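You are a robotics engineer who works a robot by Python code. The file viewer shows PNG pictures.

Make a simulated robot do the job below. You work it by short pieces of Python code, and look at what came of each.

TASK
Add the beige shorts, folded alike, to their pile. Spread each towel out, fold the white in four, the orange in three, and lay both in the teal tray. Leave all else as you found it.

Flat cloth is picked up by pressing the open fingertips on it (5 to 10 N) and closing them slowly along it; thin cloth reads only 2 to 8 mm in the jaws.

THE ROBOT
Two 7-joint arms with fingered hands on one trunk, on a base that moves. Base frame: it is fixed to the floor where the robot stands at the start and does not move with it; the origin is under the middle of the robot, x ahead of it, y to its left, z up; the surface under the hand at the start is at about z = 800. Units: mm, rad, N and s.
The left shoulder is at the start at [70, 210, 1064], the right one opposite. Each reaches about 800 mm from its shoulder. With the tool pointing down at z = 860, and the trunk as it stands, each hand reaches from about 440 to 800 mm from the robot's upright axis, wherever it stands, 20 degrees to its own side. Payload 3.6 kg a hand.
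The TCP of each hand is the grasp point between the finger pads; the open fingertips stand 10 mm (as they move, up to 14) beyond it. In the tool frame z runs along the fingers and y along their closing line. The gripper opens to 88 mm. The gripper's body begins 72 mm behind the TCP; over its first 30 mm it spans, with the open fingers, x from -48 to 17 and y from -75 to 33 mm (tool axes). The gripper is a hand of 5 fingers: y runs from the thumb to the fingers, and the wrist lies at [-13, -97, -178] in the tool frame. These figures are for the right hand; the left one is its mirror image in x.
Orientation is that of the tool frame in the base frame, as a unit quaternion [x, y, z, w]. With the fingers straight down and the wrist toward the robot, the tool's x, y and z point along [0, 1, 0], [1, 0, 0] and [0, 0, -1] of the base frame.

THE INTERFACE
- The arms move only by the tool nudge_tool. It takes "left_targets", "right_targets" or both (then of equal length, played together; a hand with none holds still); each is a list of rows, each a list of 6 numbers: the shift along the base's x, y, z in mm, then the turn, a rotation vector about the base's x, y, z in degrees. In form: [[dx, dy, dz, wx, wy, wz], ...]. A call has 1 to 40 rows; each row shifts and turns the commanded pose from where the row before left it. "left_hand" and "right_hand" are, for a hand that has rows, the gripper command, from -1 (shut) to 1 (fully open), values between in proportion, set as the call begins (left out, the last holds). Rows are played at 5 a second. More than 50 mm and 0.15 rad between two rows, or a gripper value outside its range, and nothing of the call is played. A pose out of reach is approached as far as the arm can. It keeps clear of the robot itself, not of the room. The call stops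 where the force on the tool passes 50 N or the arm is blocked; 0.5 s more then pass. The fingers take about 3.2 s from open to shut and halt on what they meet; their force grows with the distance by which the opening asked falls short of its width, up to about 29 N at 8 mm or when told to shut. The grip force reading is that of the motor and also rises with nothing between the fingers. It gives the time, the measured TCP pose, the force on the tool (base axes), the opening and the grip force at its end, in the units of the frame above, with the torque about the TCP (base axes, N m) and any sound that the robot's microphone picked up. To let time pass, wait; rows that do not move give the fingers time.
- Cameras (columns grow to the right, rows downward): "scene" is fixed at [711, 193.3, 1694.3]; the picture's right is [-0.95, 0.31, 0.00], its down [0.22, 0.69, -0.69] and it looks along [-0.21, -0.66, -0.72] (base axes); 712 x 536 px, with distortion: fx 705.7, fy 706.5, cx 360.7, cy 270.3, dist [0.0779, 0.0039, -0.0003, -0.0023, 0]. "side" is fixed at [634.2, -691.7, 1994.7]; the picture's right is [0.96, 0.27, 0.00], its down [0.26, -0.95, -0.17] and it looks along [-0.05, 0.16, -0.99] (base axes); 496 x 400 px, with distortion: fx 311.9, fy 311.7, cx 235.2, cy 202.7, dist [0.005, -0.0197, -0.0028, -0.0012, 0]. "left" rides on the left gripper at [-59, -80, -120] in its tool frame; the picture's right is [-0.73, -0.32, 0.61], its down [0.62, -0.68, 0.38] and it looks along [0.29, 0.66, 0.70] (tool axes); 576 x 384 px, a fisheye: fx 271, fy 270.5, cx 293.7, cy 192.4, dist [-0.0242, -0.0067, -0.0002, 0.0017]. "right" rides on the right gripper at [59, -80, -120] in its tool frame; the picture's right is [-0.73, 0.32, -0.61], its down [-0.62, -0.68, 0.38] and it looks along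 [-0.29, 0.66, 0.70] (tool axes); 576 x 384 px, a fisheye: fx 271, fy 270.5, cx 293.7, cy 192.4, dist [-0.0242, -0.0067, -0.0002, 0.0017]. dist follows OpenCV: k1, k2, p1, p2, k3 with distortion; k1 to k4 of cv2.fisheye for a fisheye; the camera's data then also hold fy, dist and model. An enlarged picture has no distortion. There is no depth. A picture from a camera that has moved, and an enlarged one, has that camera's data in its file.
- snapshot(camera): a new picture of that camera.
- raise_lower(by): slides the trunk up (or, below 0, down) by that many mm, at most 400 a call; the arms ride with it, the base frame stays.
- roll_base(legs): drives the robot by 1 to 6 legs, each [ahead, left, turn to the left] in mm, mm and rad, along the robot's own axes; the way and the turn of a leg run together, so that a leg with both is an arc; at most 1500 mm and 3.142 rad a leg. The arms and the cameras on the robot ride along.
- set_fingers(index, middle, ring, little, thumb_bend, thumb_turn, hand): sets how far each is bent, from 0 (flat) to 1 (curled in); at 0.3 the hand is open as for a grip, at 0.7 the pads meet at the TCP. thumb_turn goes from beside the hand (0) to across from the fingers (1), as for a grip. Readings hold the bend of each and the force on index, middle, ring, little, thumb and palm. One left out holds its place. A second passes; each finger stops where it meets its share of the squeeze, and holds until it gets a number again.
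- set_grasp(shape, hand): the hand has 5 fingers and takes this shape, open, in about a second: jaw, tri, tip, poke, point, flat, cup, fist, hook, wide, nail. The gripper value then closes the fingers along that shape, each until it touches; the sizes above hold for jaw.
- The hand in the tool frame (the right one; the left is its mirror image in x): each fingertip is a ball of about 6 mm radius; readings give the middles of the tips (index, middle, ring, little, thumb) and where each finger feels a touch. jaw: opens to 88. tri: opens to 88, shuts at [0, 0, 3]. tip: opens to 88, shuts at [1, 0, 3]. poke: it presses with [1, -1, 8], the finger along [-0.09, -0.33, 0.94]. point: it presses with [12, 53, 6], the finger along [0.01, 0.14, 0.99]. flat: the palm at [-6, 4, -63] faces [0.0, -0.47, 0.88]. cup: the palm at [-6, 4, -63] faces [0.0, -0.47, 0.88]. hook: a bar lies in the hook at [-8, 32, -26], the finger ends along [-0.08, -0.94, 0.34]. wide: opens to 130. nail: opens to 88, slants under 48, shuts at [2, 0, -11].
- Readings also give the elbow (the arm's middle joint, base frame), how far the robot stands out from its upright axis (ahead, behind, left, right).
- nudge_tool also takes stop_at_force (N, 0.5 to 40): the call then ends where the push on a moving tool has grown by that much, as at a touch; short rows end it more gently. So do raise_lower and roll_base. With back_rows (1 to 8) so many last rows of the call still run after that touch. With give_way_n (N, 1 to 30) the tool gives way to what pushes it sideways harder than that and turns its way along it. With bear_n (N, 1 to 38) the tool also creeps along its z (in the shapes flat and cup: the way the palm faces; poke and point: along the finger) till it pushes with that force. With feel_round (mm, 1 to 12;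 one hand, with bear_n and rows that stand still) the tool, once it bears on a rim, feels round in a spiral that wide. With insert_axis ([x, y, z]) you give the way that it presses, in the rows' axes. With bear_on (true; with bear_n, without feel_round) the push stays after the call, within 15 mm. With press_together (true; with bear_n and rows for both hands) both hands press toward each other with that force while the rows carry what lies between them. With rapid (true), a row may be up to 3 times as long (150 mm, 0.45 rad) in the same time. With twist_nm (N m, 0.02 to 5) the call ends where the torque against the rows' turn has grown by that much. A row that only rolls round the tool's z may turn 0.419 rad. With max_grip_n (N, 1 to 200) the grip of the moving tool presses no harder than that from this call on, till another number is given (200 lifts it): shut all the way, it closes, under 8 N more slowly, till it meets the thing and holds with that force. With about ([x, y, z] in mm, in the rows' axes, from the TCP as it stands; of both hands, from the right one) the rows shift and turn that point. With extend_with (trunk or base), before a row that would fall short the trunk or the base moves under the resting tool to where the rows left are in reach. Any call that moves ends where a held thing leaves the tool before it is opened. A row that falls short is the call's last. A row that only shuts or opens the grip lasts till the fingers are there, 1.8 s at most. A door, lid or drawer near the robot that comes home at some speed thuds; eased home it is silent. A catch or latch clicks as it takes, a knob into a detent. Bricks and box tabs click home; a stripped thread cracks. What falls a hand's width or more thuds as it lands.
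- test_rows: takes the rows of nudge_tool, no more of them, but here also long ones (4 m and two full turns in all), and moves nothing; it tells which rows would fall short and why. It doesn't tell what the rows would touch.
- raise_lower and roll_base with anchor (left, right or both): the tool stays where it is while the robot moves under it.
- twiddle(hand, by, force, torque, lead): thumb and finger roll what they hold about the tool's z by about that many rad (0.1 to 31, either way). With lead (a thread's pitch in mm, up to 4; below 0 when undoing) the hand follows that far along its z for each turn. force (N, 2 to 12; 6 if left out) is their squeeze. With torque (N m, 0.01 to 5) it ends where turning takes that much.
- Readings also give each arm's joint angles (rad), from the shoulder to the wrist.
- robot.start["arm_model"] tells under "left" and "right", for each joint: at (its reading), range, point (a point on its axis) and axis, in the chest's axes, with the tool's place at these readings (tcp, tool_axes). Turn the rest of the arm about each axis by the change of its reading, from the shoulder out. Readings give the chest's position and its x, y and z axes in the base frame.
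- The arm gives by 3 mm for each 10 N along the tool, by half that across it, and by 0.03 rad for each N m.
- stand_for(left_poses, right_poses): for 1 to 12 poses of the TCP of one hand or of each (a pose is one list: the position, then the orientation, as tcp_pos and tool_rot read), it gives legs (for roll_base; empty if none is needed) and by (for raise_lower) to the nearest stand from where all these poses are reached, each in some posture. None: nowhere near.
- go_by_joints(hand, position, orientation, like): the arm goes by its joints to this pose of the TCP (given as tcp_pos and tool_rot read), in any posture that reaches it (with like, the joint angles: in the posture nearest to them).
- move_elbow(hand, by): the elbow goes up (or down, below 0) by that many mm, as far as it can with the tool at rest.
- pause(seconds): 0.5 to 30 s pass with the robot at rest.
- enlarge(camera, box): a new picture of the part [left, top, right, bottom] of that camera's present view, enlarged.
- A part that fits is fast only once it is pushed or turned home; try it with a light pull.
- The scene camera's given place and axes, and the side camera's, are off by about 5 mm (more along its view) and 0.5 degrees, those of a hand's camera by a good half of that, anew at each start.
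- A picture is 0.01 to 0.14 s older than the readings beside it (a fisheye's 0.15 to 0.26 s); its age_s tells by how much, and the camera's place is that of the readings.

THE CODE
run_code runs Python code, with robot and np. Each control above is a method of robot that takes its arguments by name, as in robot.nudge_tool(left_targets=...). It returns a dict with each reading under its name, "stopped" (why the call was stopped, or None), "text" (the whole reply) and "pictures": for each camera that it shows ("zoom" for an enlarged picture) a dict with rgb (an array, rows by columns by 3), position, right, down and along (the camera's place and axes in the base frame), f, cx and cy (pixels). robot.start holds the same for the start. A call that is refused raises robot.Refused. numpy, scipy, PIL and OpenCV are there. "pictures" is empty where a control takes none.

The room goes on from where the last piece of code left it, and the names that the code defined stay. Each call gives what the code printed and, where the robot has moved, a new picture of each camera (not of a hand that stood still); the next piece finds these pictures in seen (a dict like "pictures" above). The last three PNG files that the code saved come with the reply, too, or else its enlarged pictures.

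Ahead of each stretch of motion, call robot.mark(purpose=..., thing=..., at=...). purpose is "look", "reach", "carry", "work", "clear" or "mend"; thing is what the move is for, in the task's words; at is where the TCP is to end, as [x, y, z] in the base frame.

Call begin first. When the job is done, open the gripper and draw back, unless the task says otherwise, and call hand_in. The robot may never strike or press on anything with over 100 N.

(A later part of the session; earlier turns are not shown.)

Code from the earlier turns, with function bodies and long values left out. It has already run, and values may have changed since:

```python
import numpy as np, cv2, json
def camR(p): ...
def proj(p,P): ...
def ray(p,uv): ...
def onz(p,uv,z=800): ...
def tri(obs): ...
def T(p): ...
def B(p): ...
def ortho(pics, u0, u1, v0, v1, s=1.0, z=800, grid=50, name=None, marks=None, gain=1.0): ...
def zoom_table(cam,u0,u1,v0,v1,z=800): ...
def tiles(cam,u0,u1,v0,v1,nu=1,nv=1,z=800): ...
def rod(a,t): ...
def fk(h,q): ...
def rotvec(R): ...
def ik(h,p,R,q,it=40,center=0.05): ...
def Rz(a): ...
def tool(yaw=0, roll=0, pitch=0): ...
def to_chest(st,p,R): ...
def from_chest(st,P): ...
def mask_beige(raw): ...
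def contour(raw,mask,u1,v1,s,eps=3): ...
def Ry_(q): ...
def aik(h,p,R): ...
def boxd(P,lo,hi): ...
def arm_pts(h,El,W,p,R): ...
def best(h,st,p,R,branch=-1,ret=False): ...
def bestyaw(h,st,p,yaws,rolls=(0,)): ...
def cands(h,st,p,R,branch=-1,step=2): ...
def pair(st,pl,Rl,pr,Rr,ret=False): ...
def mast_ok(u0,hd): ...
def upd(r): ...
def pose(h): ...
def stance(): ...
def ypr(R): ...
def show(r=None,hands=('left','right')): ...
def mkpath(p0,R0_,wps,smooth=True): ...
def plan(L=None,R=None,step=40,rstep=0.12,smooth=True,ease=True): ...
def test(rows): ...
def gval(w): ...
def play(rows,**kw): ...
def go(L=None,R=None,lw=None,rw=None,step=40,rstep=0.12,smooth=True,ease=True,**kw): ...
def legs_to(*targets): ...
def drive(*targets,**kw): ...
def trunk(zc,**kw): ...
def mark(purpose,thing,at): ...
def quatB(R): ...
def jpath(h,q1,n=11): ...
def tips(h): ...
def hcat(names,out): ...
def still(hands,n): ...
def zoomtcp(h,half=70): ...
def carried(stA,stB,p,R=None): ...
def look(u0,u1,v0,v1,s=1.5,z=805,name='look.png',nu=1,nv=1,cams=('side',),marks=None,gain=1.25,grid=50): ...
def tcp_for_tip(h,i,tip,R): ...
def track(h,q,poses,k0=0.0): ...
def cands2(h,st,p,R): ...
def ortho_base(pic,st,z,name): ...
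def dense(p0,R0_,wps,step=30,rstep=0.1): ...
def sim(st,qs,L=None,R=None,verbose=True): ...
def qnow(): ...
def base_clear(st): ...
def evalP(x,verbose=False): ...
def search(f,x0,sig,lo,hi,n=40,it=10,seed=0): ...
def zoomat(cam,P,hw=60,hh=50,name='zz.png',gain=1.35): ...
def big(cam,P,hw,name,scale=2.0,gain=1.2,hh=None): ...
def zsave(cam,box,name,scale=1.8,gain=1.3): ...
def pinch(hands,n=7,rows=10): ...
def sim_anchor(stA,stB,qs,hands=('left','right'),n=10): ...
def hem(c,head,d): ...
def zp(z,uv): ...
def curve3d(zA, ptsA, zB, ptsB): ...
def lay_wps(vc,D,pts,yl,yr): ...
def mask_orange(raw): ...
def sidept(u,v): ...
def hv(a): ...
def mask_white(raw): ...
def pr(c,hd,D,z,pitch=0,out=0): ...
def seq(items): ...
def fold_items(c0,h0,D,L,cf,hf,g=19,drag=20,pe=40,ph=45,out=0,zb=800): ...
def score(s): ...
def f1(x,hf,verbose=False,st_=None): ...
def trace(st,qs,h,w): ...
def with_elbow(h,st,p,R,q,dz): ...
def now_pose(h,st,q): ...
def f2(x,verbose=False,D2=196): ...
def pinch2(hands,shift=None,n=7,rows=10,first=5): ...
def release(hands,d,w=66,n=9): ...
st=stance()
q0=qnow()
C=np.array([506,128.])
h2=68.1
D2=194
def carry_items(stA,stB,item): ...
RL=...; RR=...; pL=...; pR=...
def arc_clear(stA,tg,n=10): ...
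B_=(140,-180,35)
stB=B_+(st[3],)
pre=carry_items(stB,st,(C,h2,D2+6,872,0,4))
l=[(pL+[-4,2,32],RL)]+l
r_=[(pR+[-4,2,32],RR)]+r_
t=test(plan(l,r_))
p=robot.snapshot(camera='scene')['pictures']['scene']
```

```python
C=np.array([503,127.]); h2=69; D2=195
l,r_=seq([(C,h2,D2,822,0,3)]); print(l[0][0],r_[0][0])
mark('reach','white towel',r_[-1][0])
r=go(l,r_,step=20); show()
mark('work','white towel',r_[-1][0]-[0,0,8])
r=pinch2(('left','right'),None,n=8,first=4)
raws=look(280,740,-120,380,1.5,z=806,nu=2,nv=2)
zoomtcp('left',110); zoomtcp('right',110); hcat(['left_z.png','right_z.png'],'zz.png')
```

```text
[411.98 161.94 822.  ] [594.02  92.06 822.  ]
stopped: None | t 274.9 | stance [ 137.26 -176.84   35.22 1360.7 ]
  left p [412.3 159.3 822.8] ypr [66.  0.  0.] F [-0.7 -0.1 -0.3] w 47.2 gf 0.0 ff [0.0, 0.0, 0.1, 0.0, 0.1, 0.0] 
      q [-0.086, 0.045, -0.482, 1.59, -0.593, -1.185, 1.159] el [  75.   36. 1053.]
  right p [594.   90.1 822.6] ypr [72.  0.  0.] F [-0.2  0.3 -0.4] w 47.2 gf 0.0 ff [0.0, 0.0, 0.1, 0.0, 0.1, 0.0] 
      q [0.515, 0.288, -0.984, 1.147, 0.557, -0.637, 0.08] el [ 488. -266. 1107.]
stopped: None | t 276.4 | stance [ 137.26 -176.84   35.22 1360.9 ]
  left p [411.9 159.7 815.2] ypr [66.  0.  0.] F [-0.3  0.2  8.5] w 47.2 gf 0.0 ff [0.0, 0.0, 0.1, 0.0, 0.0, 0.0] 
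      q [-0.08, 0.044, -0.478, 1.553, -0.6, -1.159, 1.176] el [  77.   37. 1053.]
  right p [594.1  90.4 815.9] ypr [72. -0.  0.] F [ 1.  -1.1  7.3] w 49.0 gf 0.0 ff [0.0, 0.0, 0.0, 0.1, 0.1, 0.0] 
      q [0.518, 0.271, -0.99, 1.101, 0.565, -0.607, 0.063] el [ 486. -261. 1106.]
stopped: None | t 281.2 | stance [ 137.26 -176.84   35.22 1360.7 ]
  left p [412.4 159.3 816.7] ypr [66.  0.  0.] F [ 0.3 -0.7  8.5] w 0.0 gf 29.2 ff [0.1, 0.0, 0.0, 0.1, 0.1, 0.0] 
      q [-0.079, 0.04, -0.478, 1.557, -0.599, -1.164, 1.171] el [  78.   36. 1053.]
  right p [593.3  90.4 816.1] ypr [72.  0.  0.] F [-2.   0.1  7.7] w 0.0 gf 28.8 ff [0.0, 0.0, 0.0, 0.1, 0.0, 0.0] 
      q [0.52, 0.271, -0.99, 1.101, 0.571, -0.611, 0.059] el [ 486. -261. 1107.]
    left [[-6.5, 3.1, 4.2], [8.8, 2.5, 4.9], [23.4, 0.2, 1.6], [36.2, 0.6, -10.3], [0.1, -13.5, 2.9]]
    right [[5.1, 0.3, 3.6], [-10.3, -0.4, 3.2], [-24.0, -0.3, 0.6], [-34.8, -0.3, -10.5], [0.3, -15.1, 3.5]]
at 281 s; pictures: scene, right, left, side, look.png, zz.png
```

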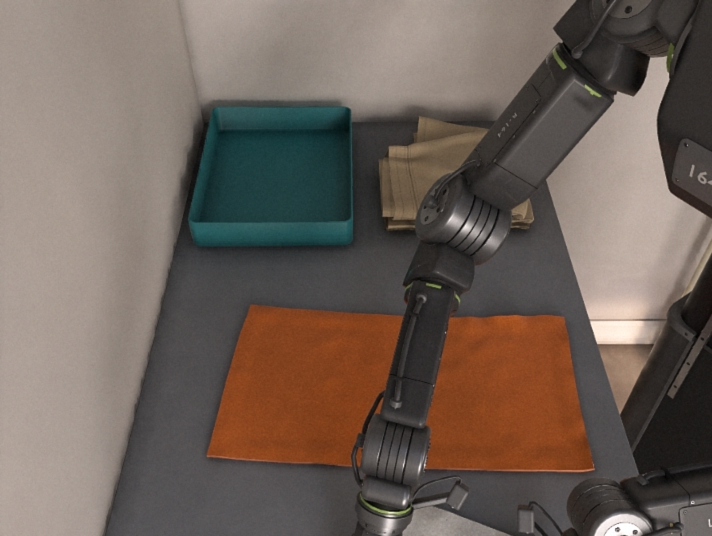

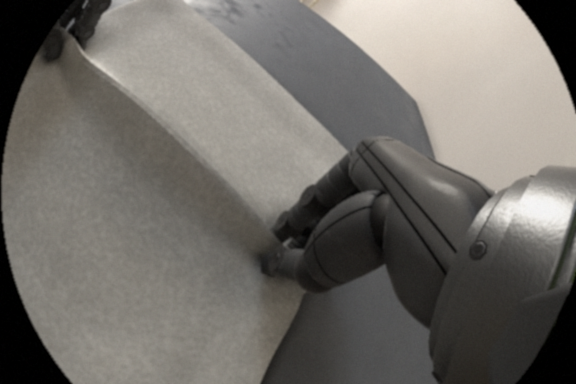

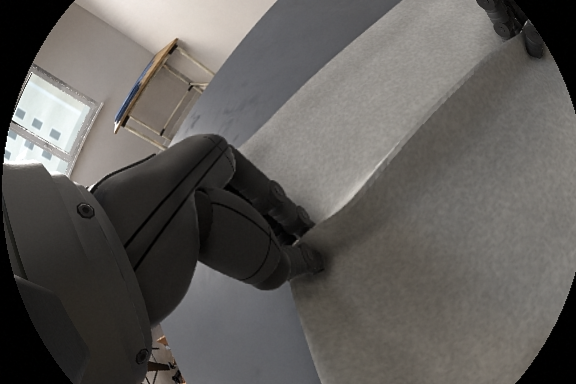

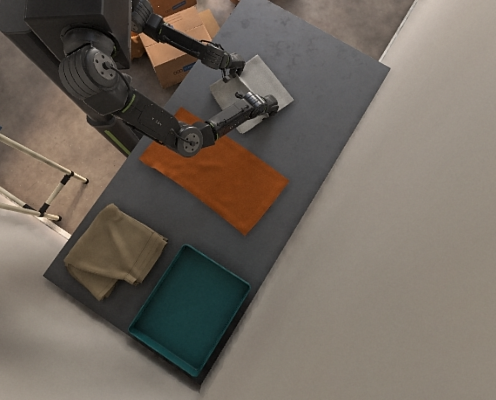

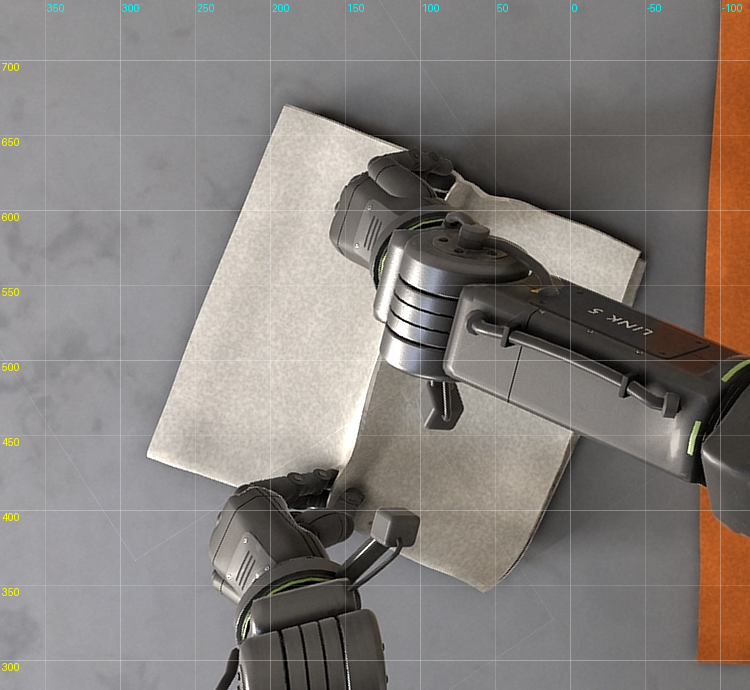

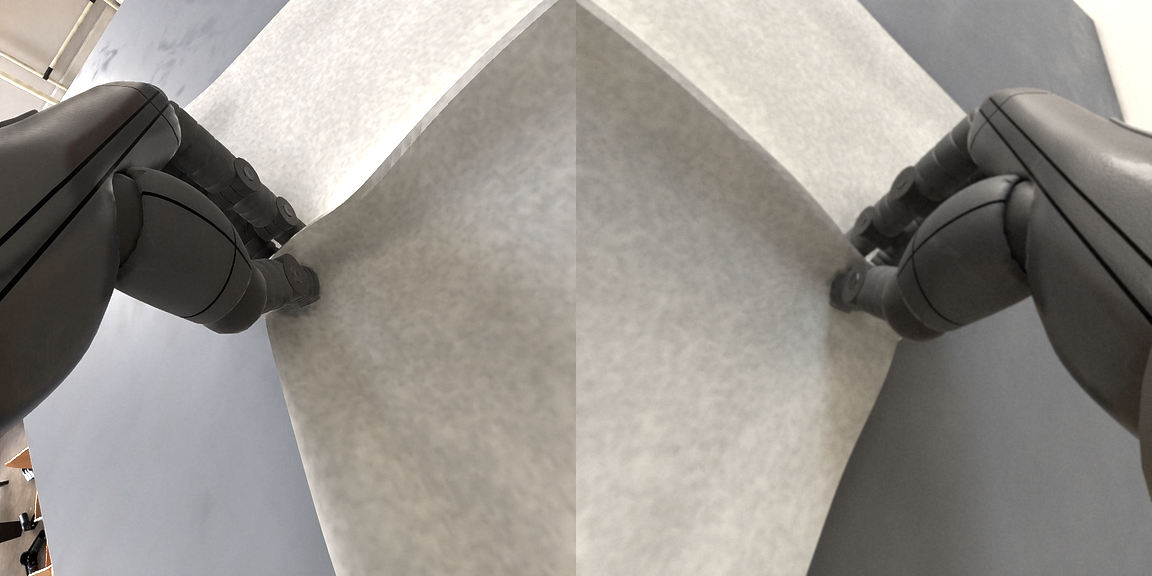

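```python
pL,RL=pose('left'); pR,RR=pose('right'); C=((pL+pR)/2)[:2]; D2=np.linalg.norm(pL-pR); print(C,D2)
hf2=52; cf2=np.array([510,105])-74*hv(hf2)[:2]
up,dn=fold_items(C,h2,D2,148,cf2,hf2,pe=35,ph=35,out=3,g=18,zb=803)
l,r_=seq(up+dn); t=test(plan(l,r_,step=25))
if 'every row' in t:
    l,r_=seq(up); mark('work','white towel',r_[-1][0])
    r=go(l,r_,step=25); show()
    big('side',[540,130,900],60,'a.png',scale=1.5)
```

```text
[502.88 124.84] 193.59847623367293
21 rows: every row is in reach
stopped: None | t 284.3 | stance [ 137.26 -176.84   35.22 1360.3 ]
  left p [500.1 251.3 951.3] ypr [49. -0. 35.] F [-0.4 -0.8 -2.5] w 0.0 gf 29.0 ff [0.0, 0.0, 0.1, 0.0, 0.1, 0.1] 
      q [0.079, 0.257, -0.606, 1.684, -0.885, -0.911, 1.276] el [  79.  114. 1062.]
  right p [653.5 130.5 952.4] ypr [55. -0. 35.] F [-3.4  1.9  0.4] w 0.0 gf 29.2 ff [0.0, 0.0, 0.0, 0.0, 0.0, 0.0] 
      q [0.213, 0.122, -0.454, 1.449, -0.051, -0.349, 0.265] el [ 407. -275. 1067.]
at 284 s; pictures: scene, right, left, side, a.png
```

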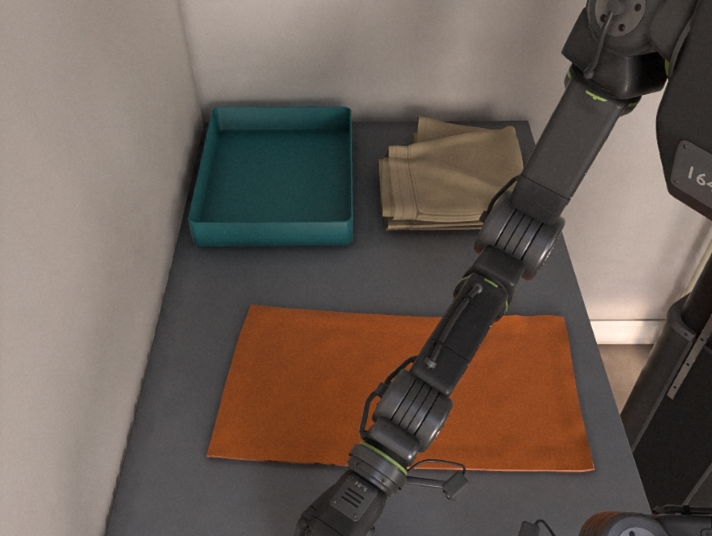

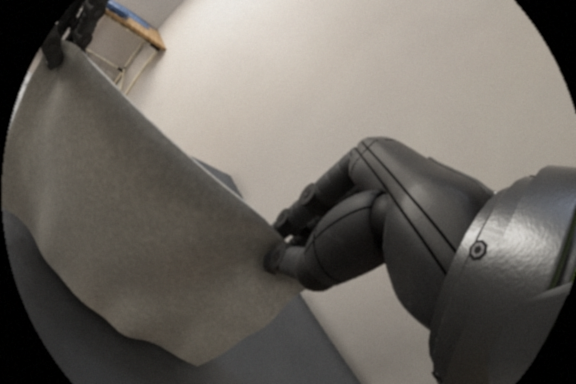

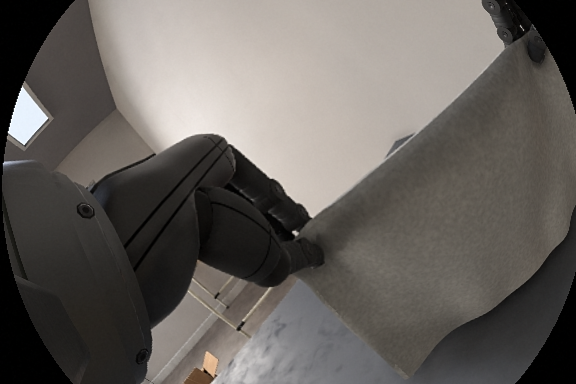

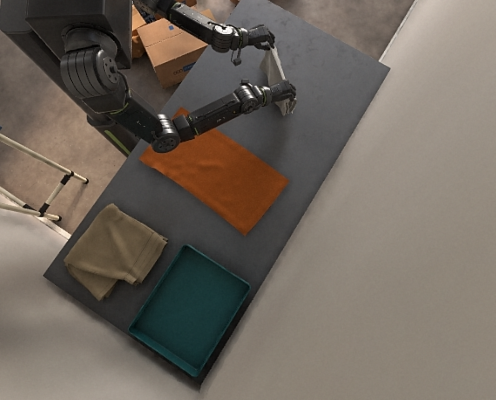

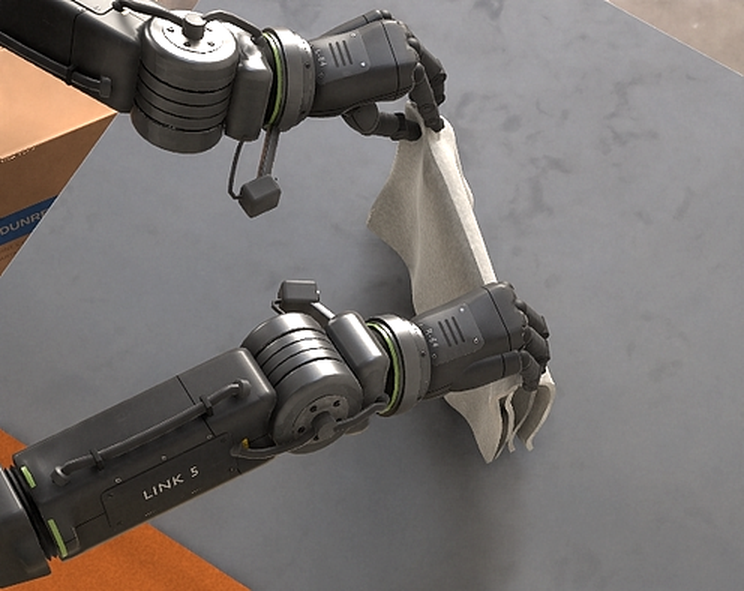

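```python
d=hv(hf2)[:2]; cf2=np.array([510,105])-(74+22)*d
pL,RL=pose('left'); pR,RR=pose('right'); cc=((pL+pR)/2)[:2]; print((cc-cf2)@d)
dn=[(cf2+d*160,hf2,D2,930,35,3),(cf2+d*115,hf2,D2,903,35,3),(cf2+d*72,hf2,D2,868,35,3),(cf2+d*36,hf2,D2,839,35,3),(cf2+d*16,hf2,D2,827,35,3)]
l,r_=seq(dn); t=test(plan(l,r_,step=20))
if 'every row' in t:
    mark('work','white towel',r_[-1][0])
    r=go(l,r_,step=20); show()
    raws=look(300,700,-100,300,2,z=810,nu=2,nv=2)
```

```text
204.80655447964443
13 rows: every row is in reach
stopped: None | t 288.5 | stance [ 137.26 -176.84   35.22 1360.7 ]
  left p [384.2 101.  828.2] ypr [49. -0. 35.] F [0.  1.3 0.9] w 0.0 gf 29.0 ff [0.0, 0.0, 0.0, 0.0, 0.1, 0.1] 
      q [-0.251, 0.201, -0.819, 1.482, -1.489, -1.016, 1.861] el [   6.   37. 1061.]
  right p [537.1 -17.3 827.4] ypr [55. -0. 35.] F [-2.3  1.4  3.4] w 0.0 gf 29.0 ff [0.0, 0.0, 0.1, 0.0, 0.0, 0.0] 
      q [-0.302, 0.154, -0.304, 1.484, -0.171, 0.117, 0.213] el [ 288. -375. 1062.]
at 288 s; pictures: scene, right, left, side, look.png
```

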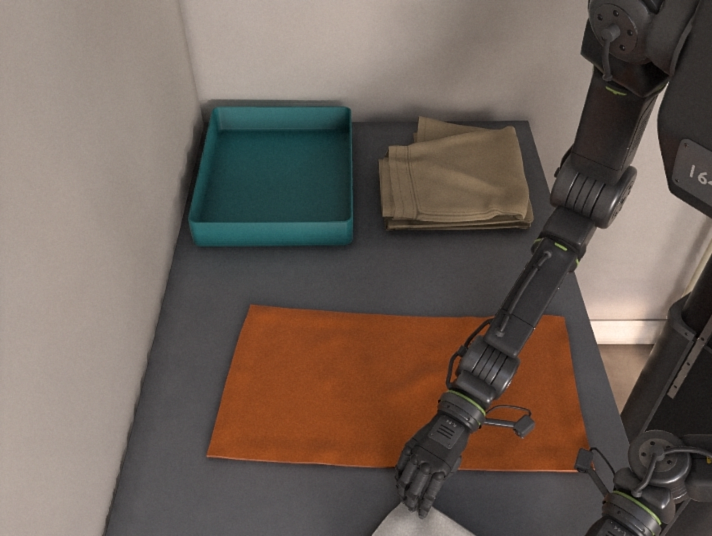

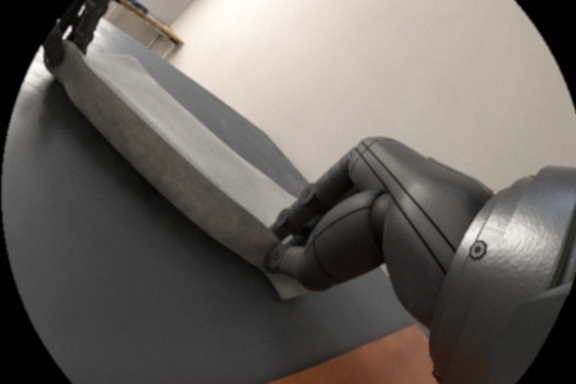

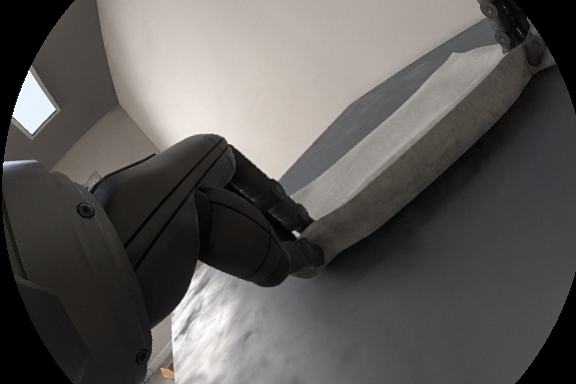

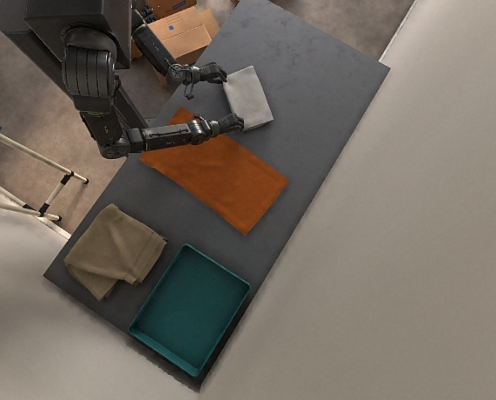

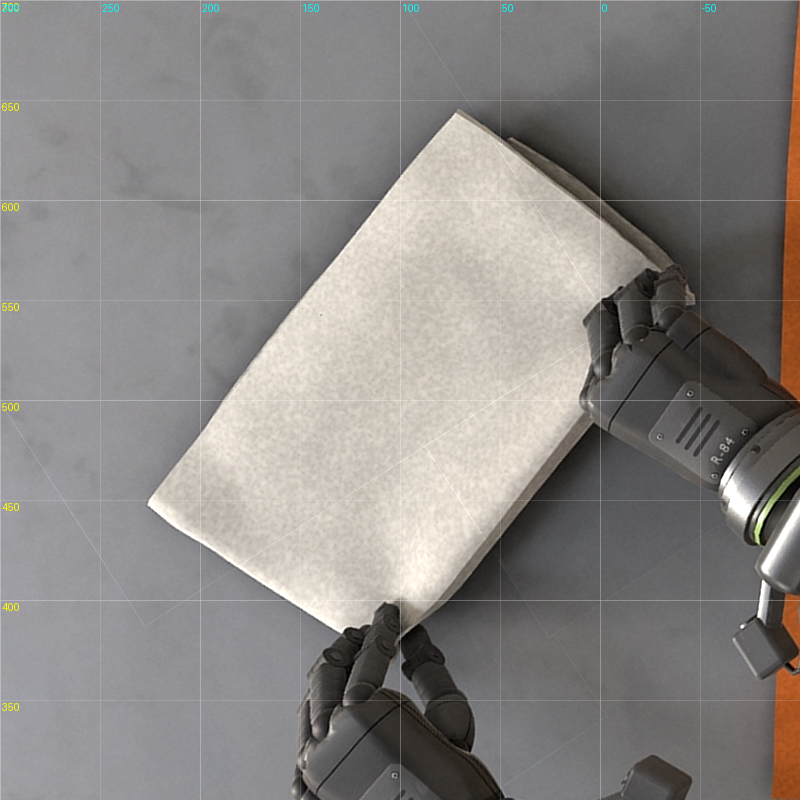

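```python
big('side',[590,10,812],20,'a.png',scale=1.5,gain=1.3)
big('scene',[560,-20,815],45,'b.png',scale=1.0,gain=1.2)
hcat(['a.png','b.png'],'ab.png')
zoomtcp('left',120); zoomtcp('right',120); hcat(['left_z.png','right_z.png'],'zz.png')
print(tips('left'),tips('right'))
```

```text
[[393.45261909279606, 103.08737520195952, 828.2041539601747], [380.61310280121194, 112.69849505173937, 825.2119646895383], [367.3019576987501, 117.24875658663989, 826.920337021675], [353.3905662265673, 120.85482119737249, 836.8742048794929], [380.6896127429787, 94.11489263711188, 820.5693503911216]] [[534.5547839709886, -10.697312731449394, 825.7224433129103], [547.2435073727515, -20.30051926795176, 824.6478630921578], [556.8278009466392, -30.99454707253401, 826.8156006234003], [561.9311464377062, -42.45556454266428, 835.8958508043246], [533.6398069269652, -24.90142389305577, 817.1098918258283]]
at 288 s; pictures: ab.png, zz.png
```

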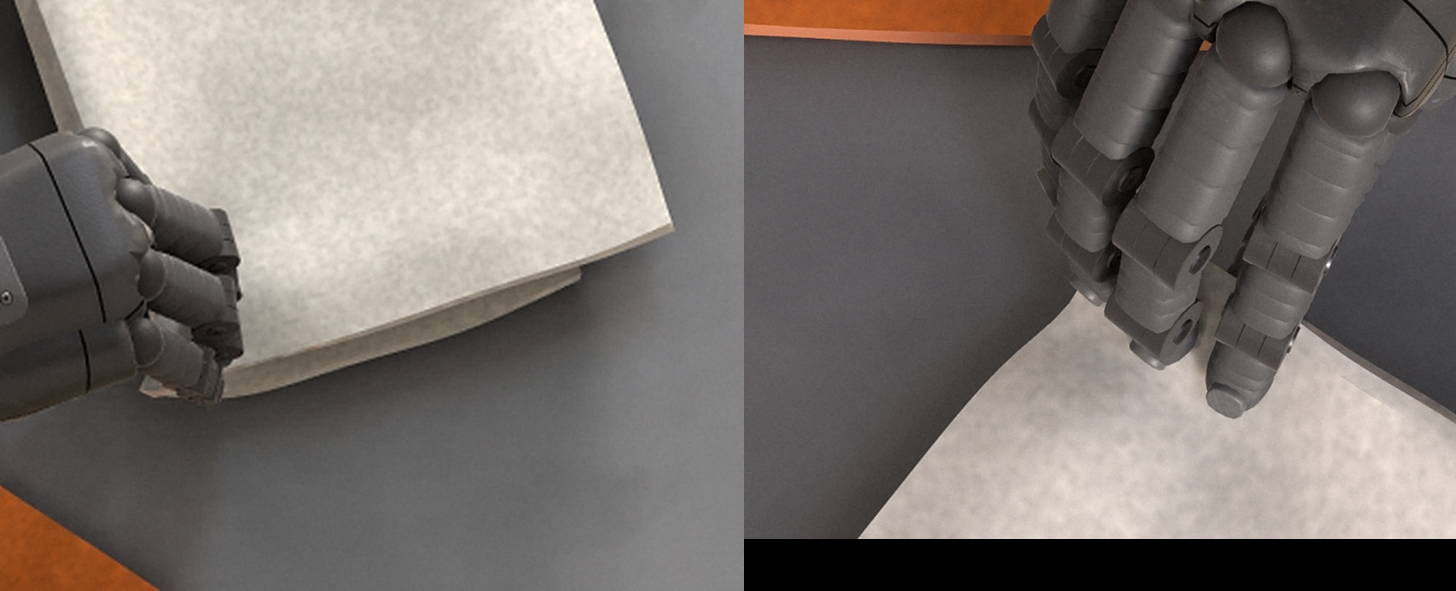

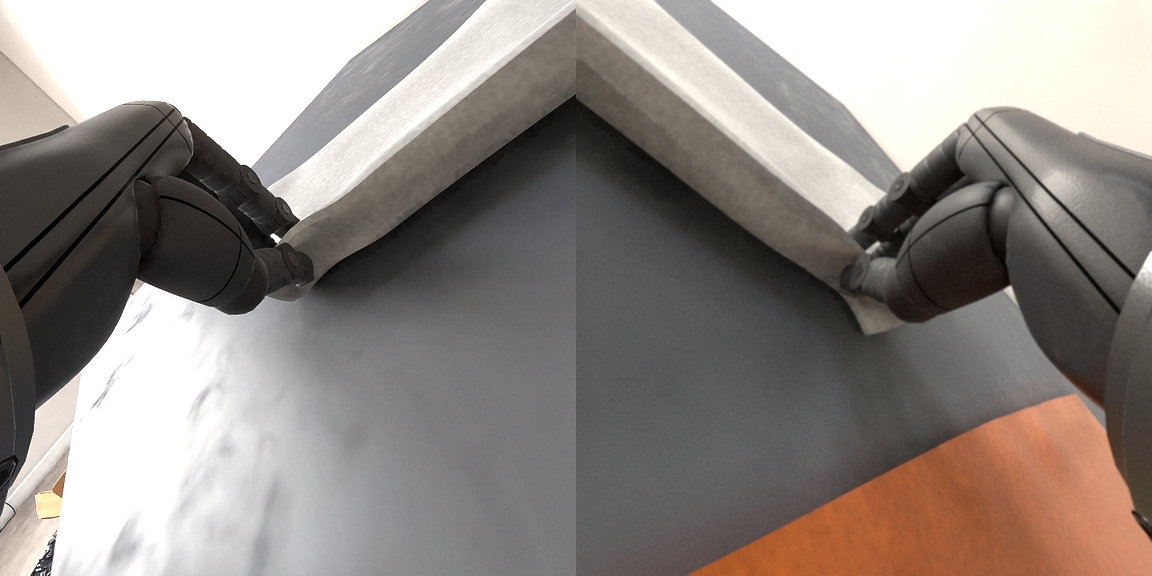

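```python
dn=[(cf2+d*(-3),hf2,D2,824,46,3)]
l,r_=seq(dn); t=test(plan(l,r_,step=7,rstep=0.06))
if 'every row' in t:
    mark('work','white towel',r_[-1][0])
    r=go(l,r_,step=7,rstep=0.06); show()
    raws=look(300,700,-100,300,2,z=810,nu=2,nv=2)
    zoomtcp('left',120); zoomtcp('right',120); hcat(['left_z.png','right_z.png'],'zz.png')
```

```text
4 rows: every row is in reach
stopped: None | t 289.8 | stance [ 137.26 -176.84   35.22 1360.7 ]
  left p [372.7  86.7 824.4] ypr [49. -0. 46.] F [-0.   0.7 -0.1] w 0.0 gf 29.1 ff [0.1, 0.0, 0.0, 0.0, 0.0, 0.1] 
      q [-0.218, 0.166, -0.916, 1.265, -1.758, -1.203, 2.135] el [  20.   30. 1058.]
  right p [525.6 -32.6 824.4] ypr [55. -0. 46.] F [-2.9  2.6  3.7] w 0.0 gf 28.9 ff [0.0, 0.1, 0.0, 0.1, 0.0, 0.0] 
      q [-0.332, 0.117, -0.246, 1.342, -0.169, 0.461, 0.169] el [ 276. -373. 1063.]
at 290 s; pictures: scene, right, left, side, look.png, zz.png
```

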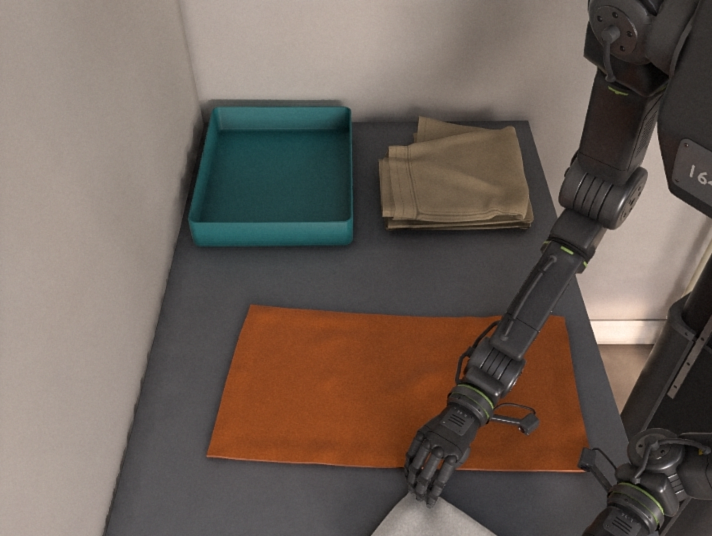

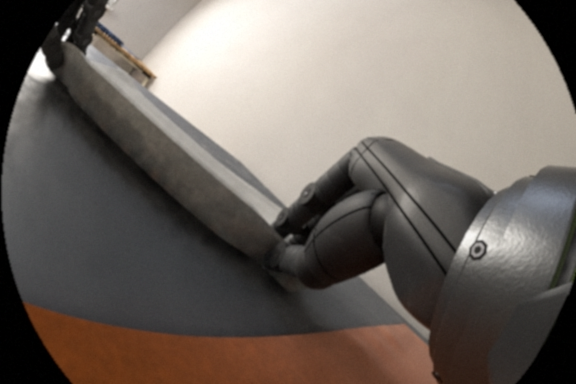

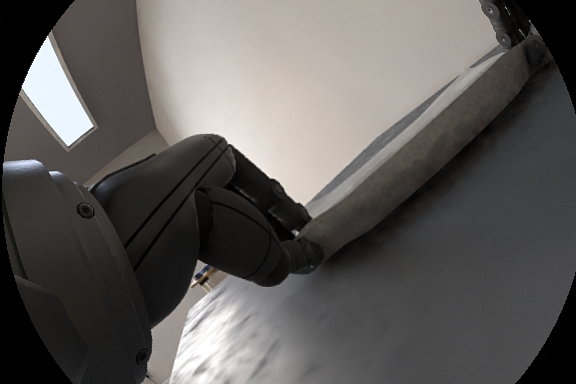

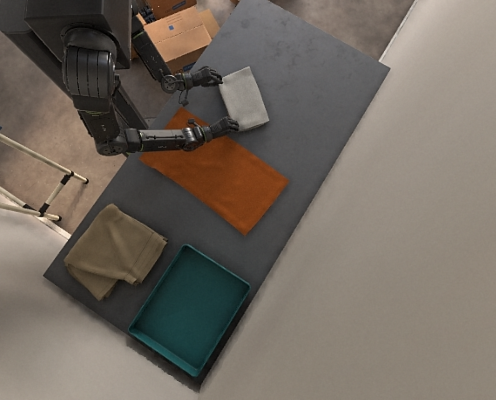

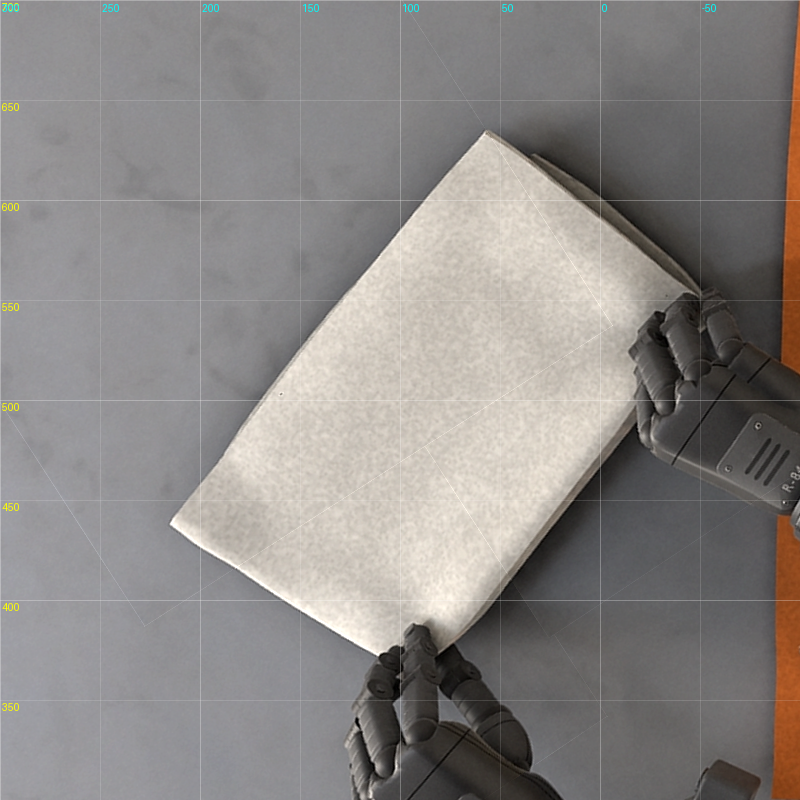

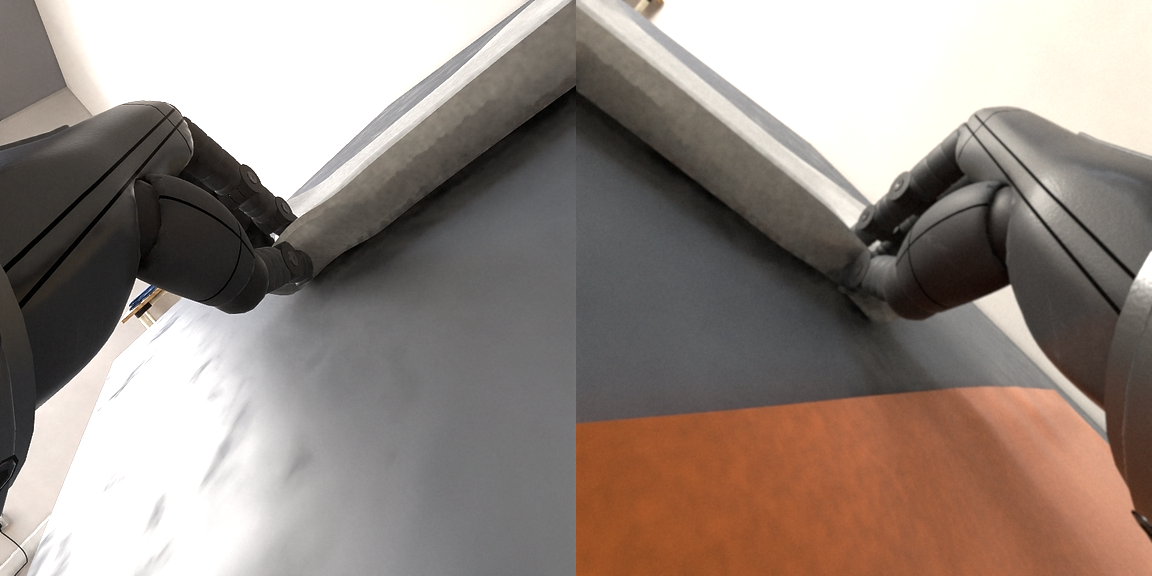

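```python
l,r_=seq([(cf2+d*(-8),hf2,D2,841,36,3)])
mark('clear','white towel',r_[-1][0])
r=go(l,r_,lw=68,rw=68,step=2.1,ease=False); show()
raws=look(300,700,-100,300,2,z=812,nu=2,nv=2)
zoomtcp('left',130); zoomtcp('right',130); hcat(['left_z.png','right_z.png'],'zz.png')
```

```text
stopped: None | t 292.9 | stance [ 137.26 -176.84   35.22 1360.6 ]
  left p [369.5  82.9 839.2] ypr [49.  0. 36.] F [-0.9  0.1 -2. ] w 67.0 gf 0.2 ff [0.1, 0.0, 0.0, 0.1, 0.0, 0.0] 
      q [-0.304, 0.201, -0.841, 1.527, -1.543, -1.068, 1.861] el [  -7.   27. 1064.]
  right p [522.9 -36.8 839.3] ypr [55.  0. 36.] F [-2.1  1.4  0.9] w 67.5 gf 0.0 ff [0.1, 0.1, 0.0, 0.1, 0.1, 0.0] 
      q [-0.384, 0.188, -0.295, 1.58, -0.162, 0.122, 0.222] el [ 276. -398. 1070.]
at 293 s; pictures: scene, right, left, side, look.png, zz.png
```

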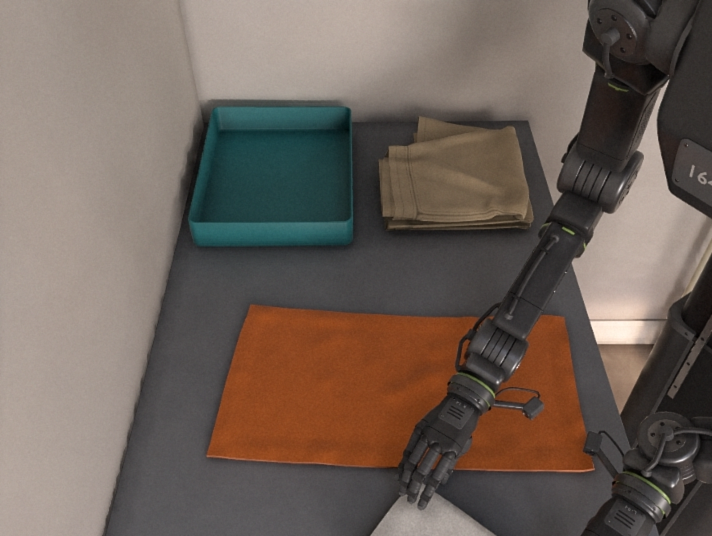

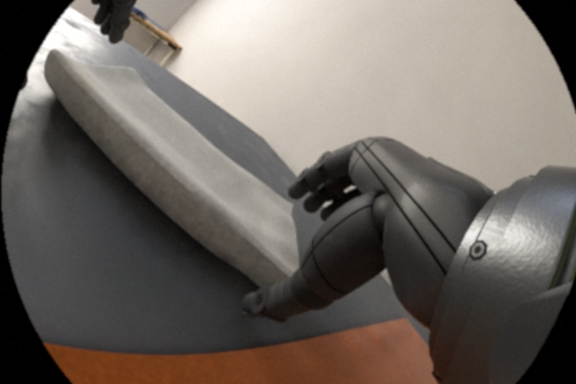

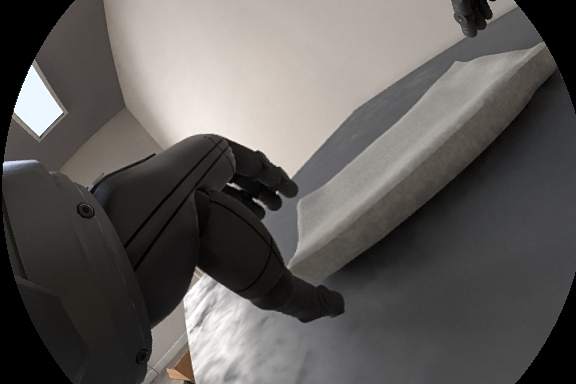

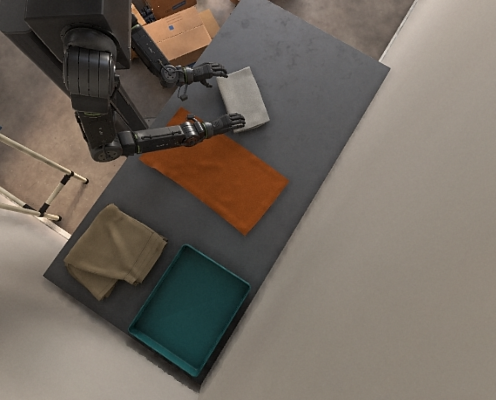

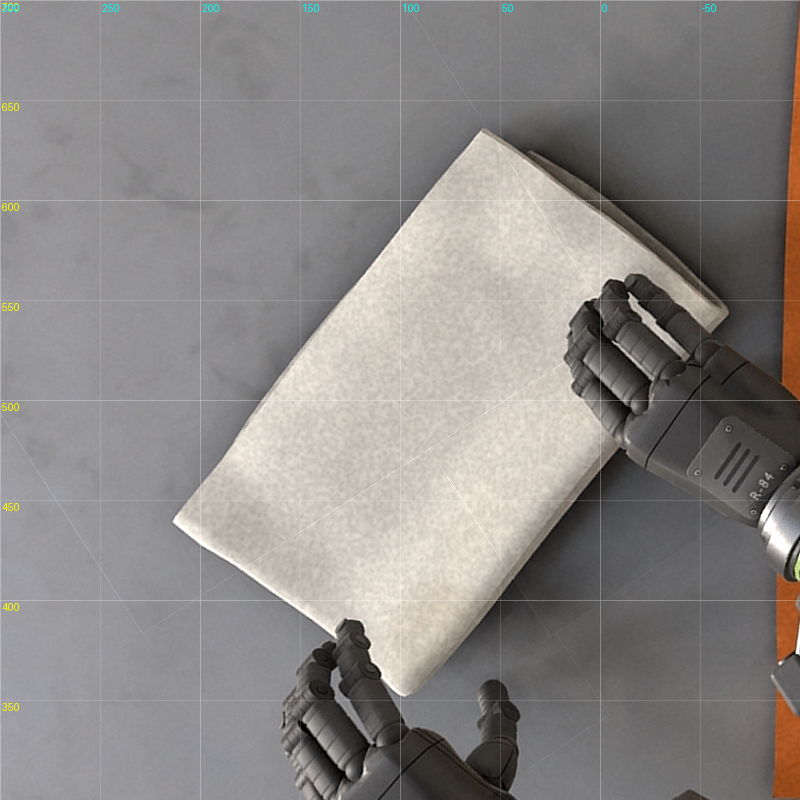

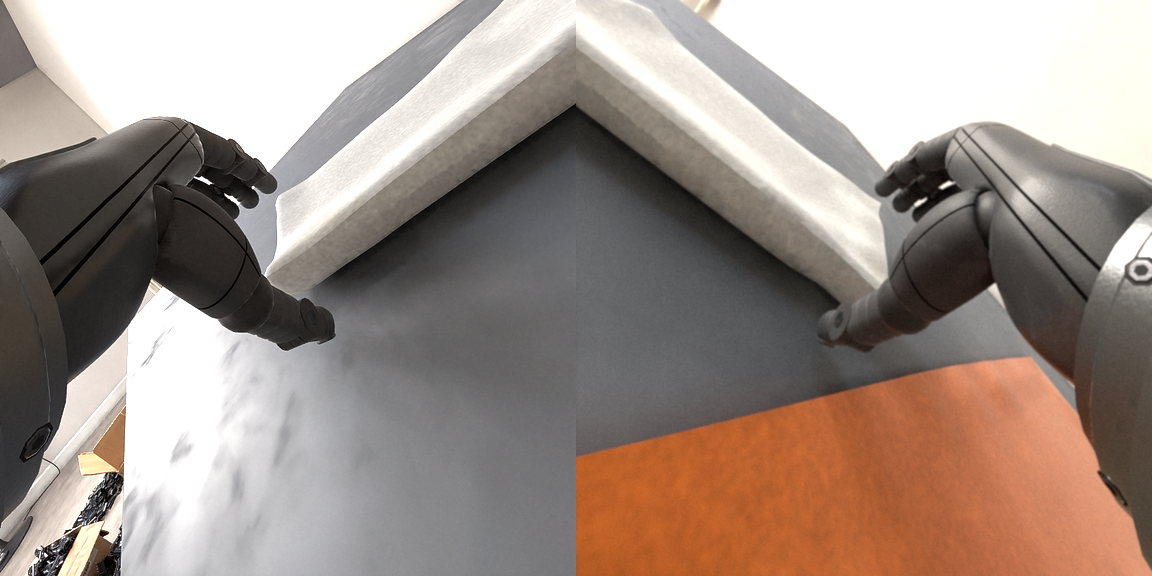

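```python
raws=look(250,870,-420,-50,1.5,z=803,cams=('side','scene'),nu=2,nv=1)
st=stance(); q0=qnow()
OL=[np.array(x,float) for x in [(830,-107),(798,-381),(298,-80),(280,-348)]]
fl,fr,nl,nr=OL
a=fl+(nl-fl)/3; b=fr+(nr-fr)/3; print(a,b,np.linalg.norm(a-b),np.degrees(np.arctan2(*(a-b)[::-1]))-90, np.degrees(np.arctan2(*(nl-nr)[::-1]))-90)
co=(a+b)/2; ho=np.degrees(np.arctan2(*(a-b)[::-1]))-90; Do=np.linalg.norm(a-b)-58
cn=(nl+nr)/2; hn=-3.8; dd=hv(-3.3)[:2]
def zitems(cn,s_near=18):
    return [(cn+dd*330,ho,Do,845,5,0),(cn+dd*270,ho,Do,905,18,0),(cn+dd*190,(ho+hn)/2,Do,958,32,0)],[(cn+dd*(s_near+90),hn,Do,905,35,0),(cn+dd*(s_near+38),hn,Do,848,35,0),(cn+dd*(s_near+16),hn,Do,825,35,0)]
for O_ in [(105,-205,-3),(85,-205,-3),(70,-205,-3)]:
    stO=O_+(st[3],); print(O_,arc_clear(st,O_)[0])
    pre=carry_items(stO,st,(co,ho,Do,880,0,0))
    pL,RL=pose('left'); pR,RR=pose('right')
    l,r_=seq([pre]); l=[(pL+[-4,-4,45],RL)]+l; r_=[(pR+[-4,-4,45],RR)]+r_
    s=sim(st,q0,l,r_,verbose=False); qB={h:s[h]['q'] for h in ('left','right')}; s0=score(s)
    up,dn=zitems(cn)
    l,r_=seq([(co,ho,Do,812,0,0)]+up+dn+[(cn+dd*30,hn,Do,850,30,0),(cn+dd*55,hn,Do,818,0,0),(cn+dd*75,hn,Do,900,10,0),(cn+dd*150,hn,Do,1050,35,0)])
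    s=sim(stO,qB,l,r_,verbose=False); print('  ',round(s0,2),round(score(s),2),'gap',s['gap'],{h:[float(s[h][k]) for k in ('err','q2min','q6','q4min','chest','dq')] for h in ('left','right')})
```

```text
[652.67 -98.  ] [ 625.33 -370.  ] 273.3699162510592 -5.738399871309227 -3.842453127914851
(105, -205, -3) [68, 81, 94, 107, 120, 134, 148, 161, 175, 189, 187]
   0.06 -0.27 gap 47 {'left': [0.0, 0.18, 0.99, 1.14, 47.0, 0.19], 'right': [0.0, -0.4, 1.0, 1.19, 11.0, 0.13]}
(85, -205, -3) [68, 83, 98, 113, 128, 144, 160, 175, 191, 207, 207]
   0.06 -0.27 gap 47 {'left': [0.0, 0.15, 0.96, 1.03, 48.0, 0.19], 'right': [0.0, -0.4, 0.98, 1.09, 22.0, 0.13]}
(70, -205, -3) [68, 84, 100, 117, 134, 151, 169, 186, 203, 215, 211]
   0.06 -0.27 gap 47 {'left': [0.0, 0.13, 0.94, 0.94, 49.0, 0.2], 'right': [0.0, -0.4, 0.96, 1.0, 30.0, 0.13]}
at 293 s; pictures: look.png
```

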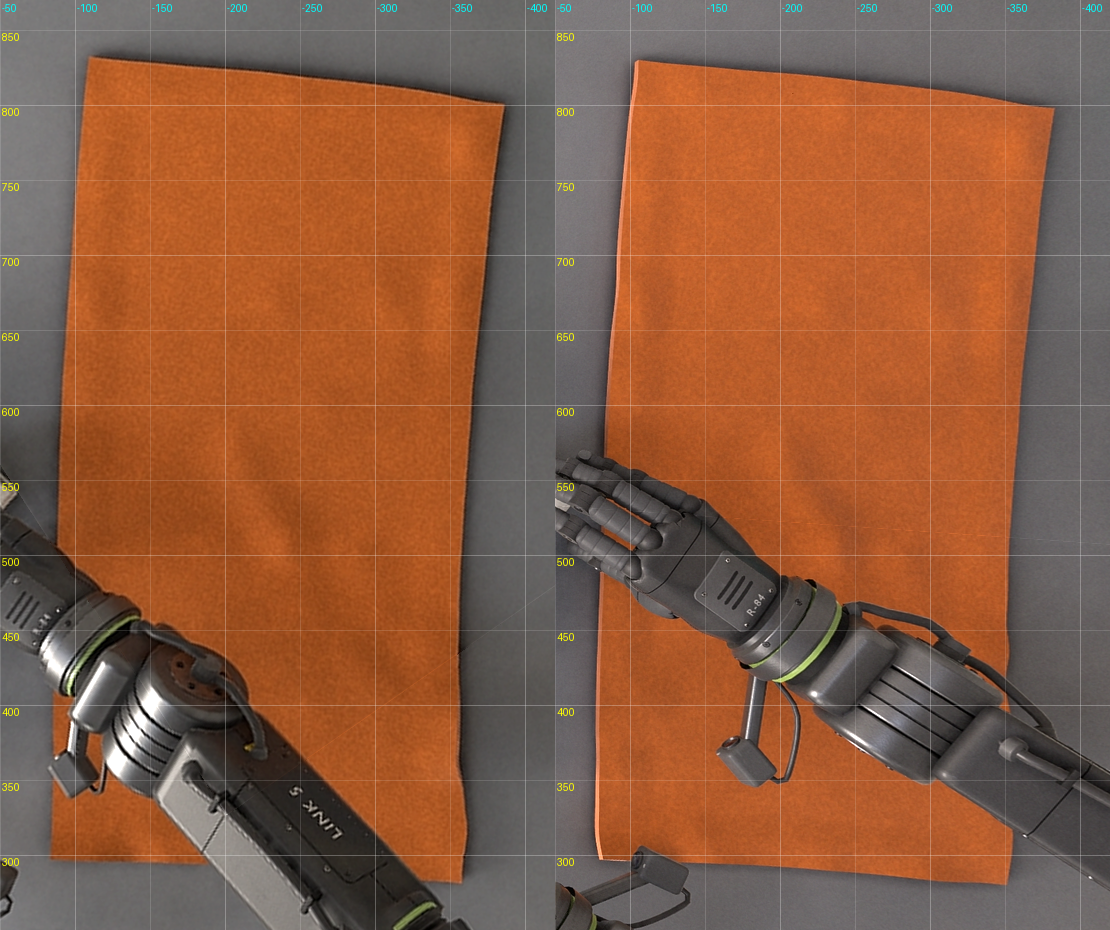

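```python
O_=(90,-205,-3); stO=O_+(st[3],)
co=np.array([639,-225.5]); ho=-5.4; Do=216
pre=carry_items(stO,st,(co,ho,Do,878,0,0))
pL,RL=pose('left'); pR,RR=pose('right')
l,r_=seq([pre]); l=[(pL+[-4,-5,42],RL)]+l; r_=[(pR+[-4,-5,42],RR)]+r_
print(l[-1][0],r_[-1][0])
t=test(plan(l,r_))
if 'every row' in t:
    mark('reach','orange towel',pr(co,ho,Do,878)[1][0])
    r=go(l,r_,lw=46,rw=46); show()
    if not r['stopped']:
        r=drive(O_); show()
    raws=look(250,870,-420,260,1.4,z=806,nu=2,nv=2)
    rl=look(500,870,-420,-50,1.5,z=803,cams=('left','right'),name='a.png',gain=1.2)
```

```text
[522.74 237.46 878.  ] [639.81  55.94 878.  ]
11 rows: every row is in reach
stopped: None | t 295.7 | stance [ 137.26 -176.84   35.22 1360.5 ]
  left p [522.9 237.3 877.6] ypr [33. -0. -0.] F [-1.4 -0.4 -0.4] w 45.8 gf 0.0 ff [0.1, 0.0, 0.0, 0.1, 0.0, 0.0] 
      q [0.37, 0.272, -0.648, 1.396, 0.077, -1.0, 0.625] el [ 144.  165. 1089.]
  right p [639.1  56.5 877.3] ypr [33.  0. -0.] F [-0.2 -0.3  0.3] w 46.2 gf 0.0 ff [0.0, 0.0, 0.0, 0.1, 0.0, 0.1] 
      q [0.305, 0.162, -0.564, 1.415, -0.08, -1.058, 0.653] el [ 432. -269. 1077.]
stopped: None | t 298.0 | stance [  92.53 -201.97   -3.46 1360.5 ]
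  left p [ 651.  -121.   876.9] ypr [-6. -0. -0.] F [-0.3  0.  -0.6] w 45.8 gf 0.1 ff [0.0, 0.1, 0.0, 0.0, 0.0, 0.0] 
      q [0.37, 0.272, -0.648, 1.395, 0.075, -0.997, 0.625] el [ 308.   59. 1089.]
  right p [ 628.3 -334.7  876.9] ypr [-6.  0. -0.] F [-0.1  0.2  0.3] w 46.2 gf 0.1 ff [0.0, 0.0, 0.0, 0.1, 0.1, 0.0] 
      q [0.307, 0.162, -0.562, 1.414, -0.079, -1.056, 0.653] el [ 262. -460. 1077.]
at 298 s; pictures: scene, right, left, side, look.png, a.png
```

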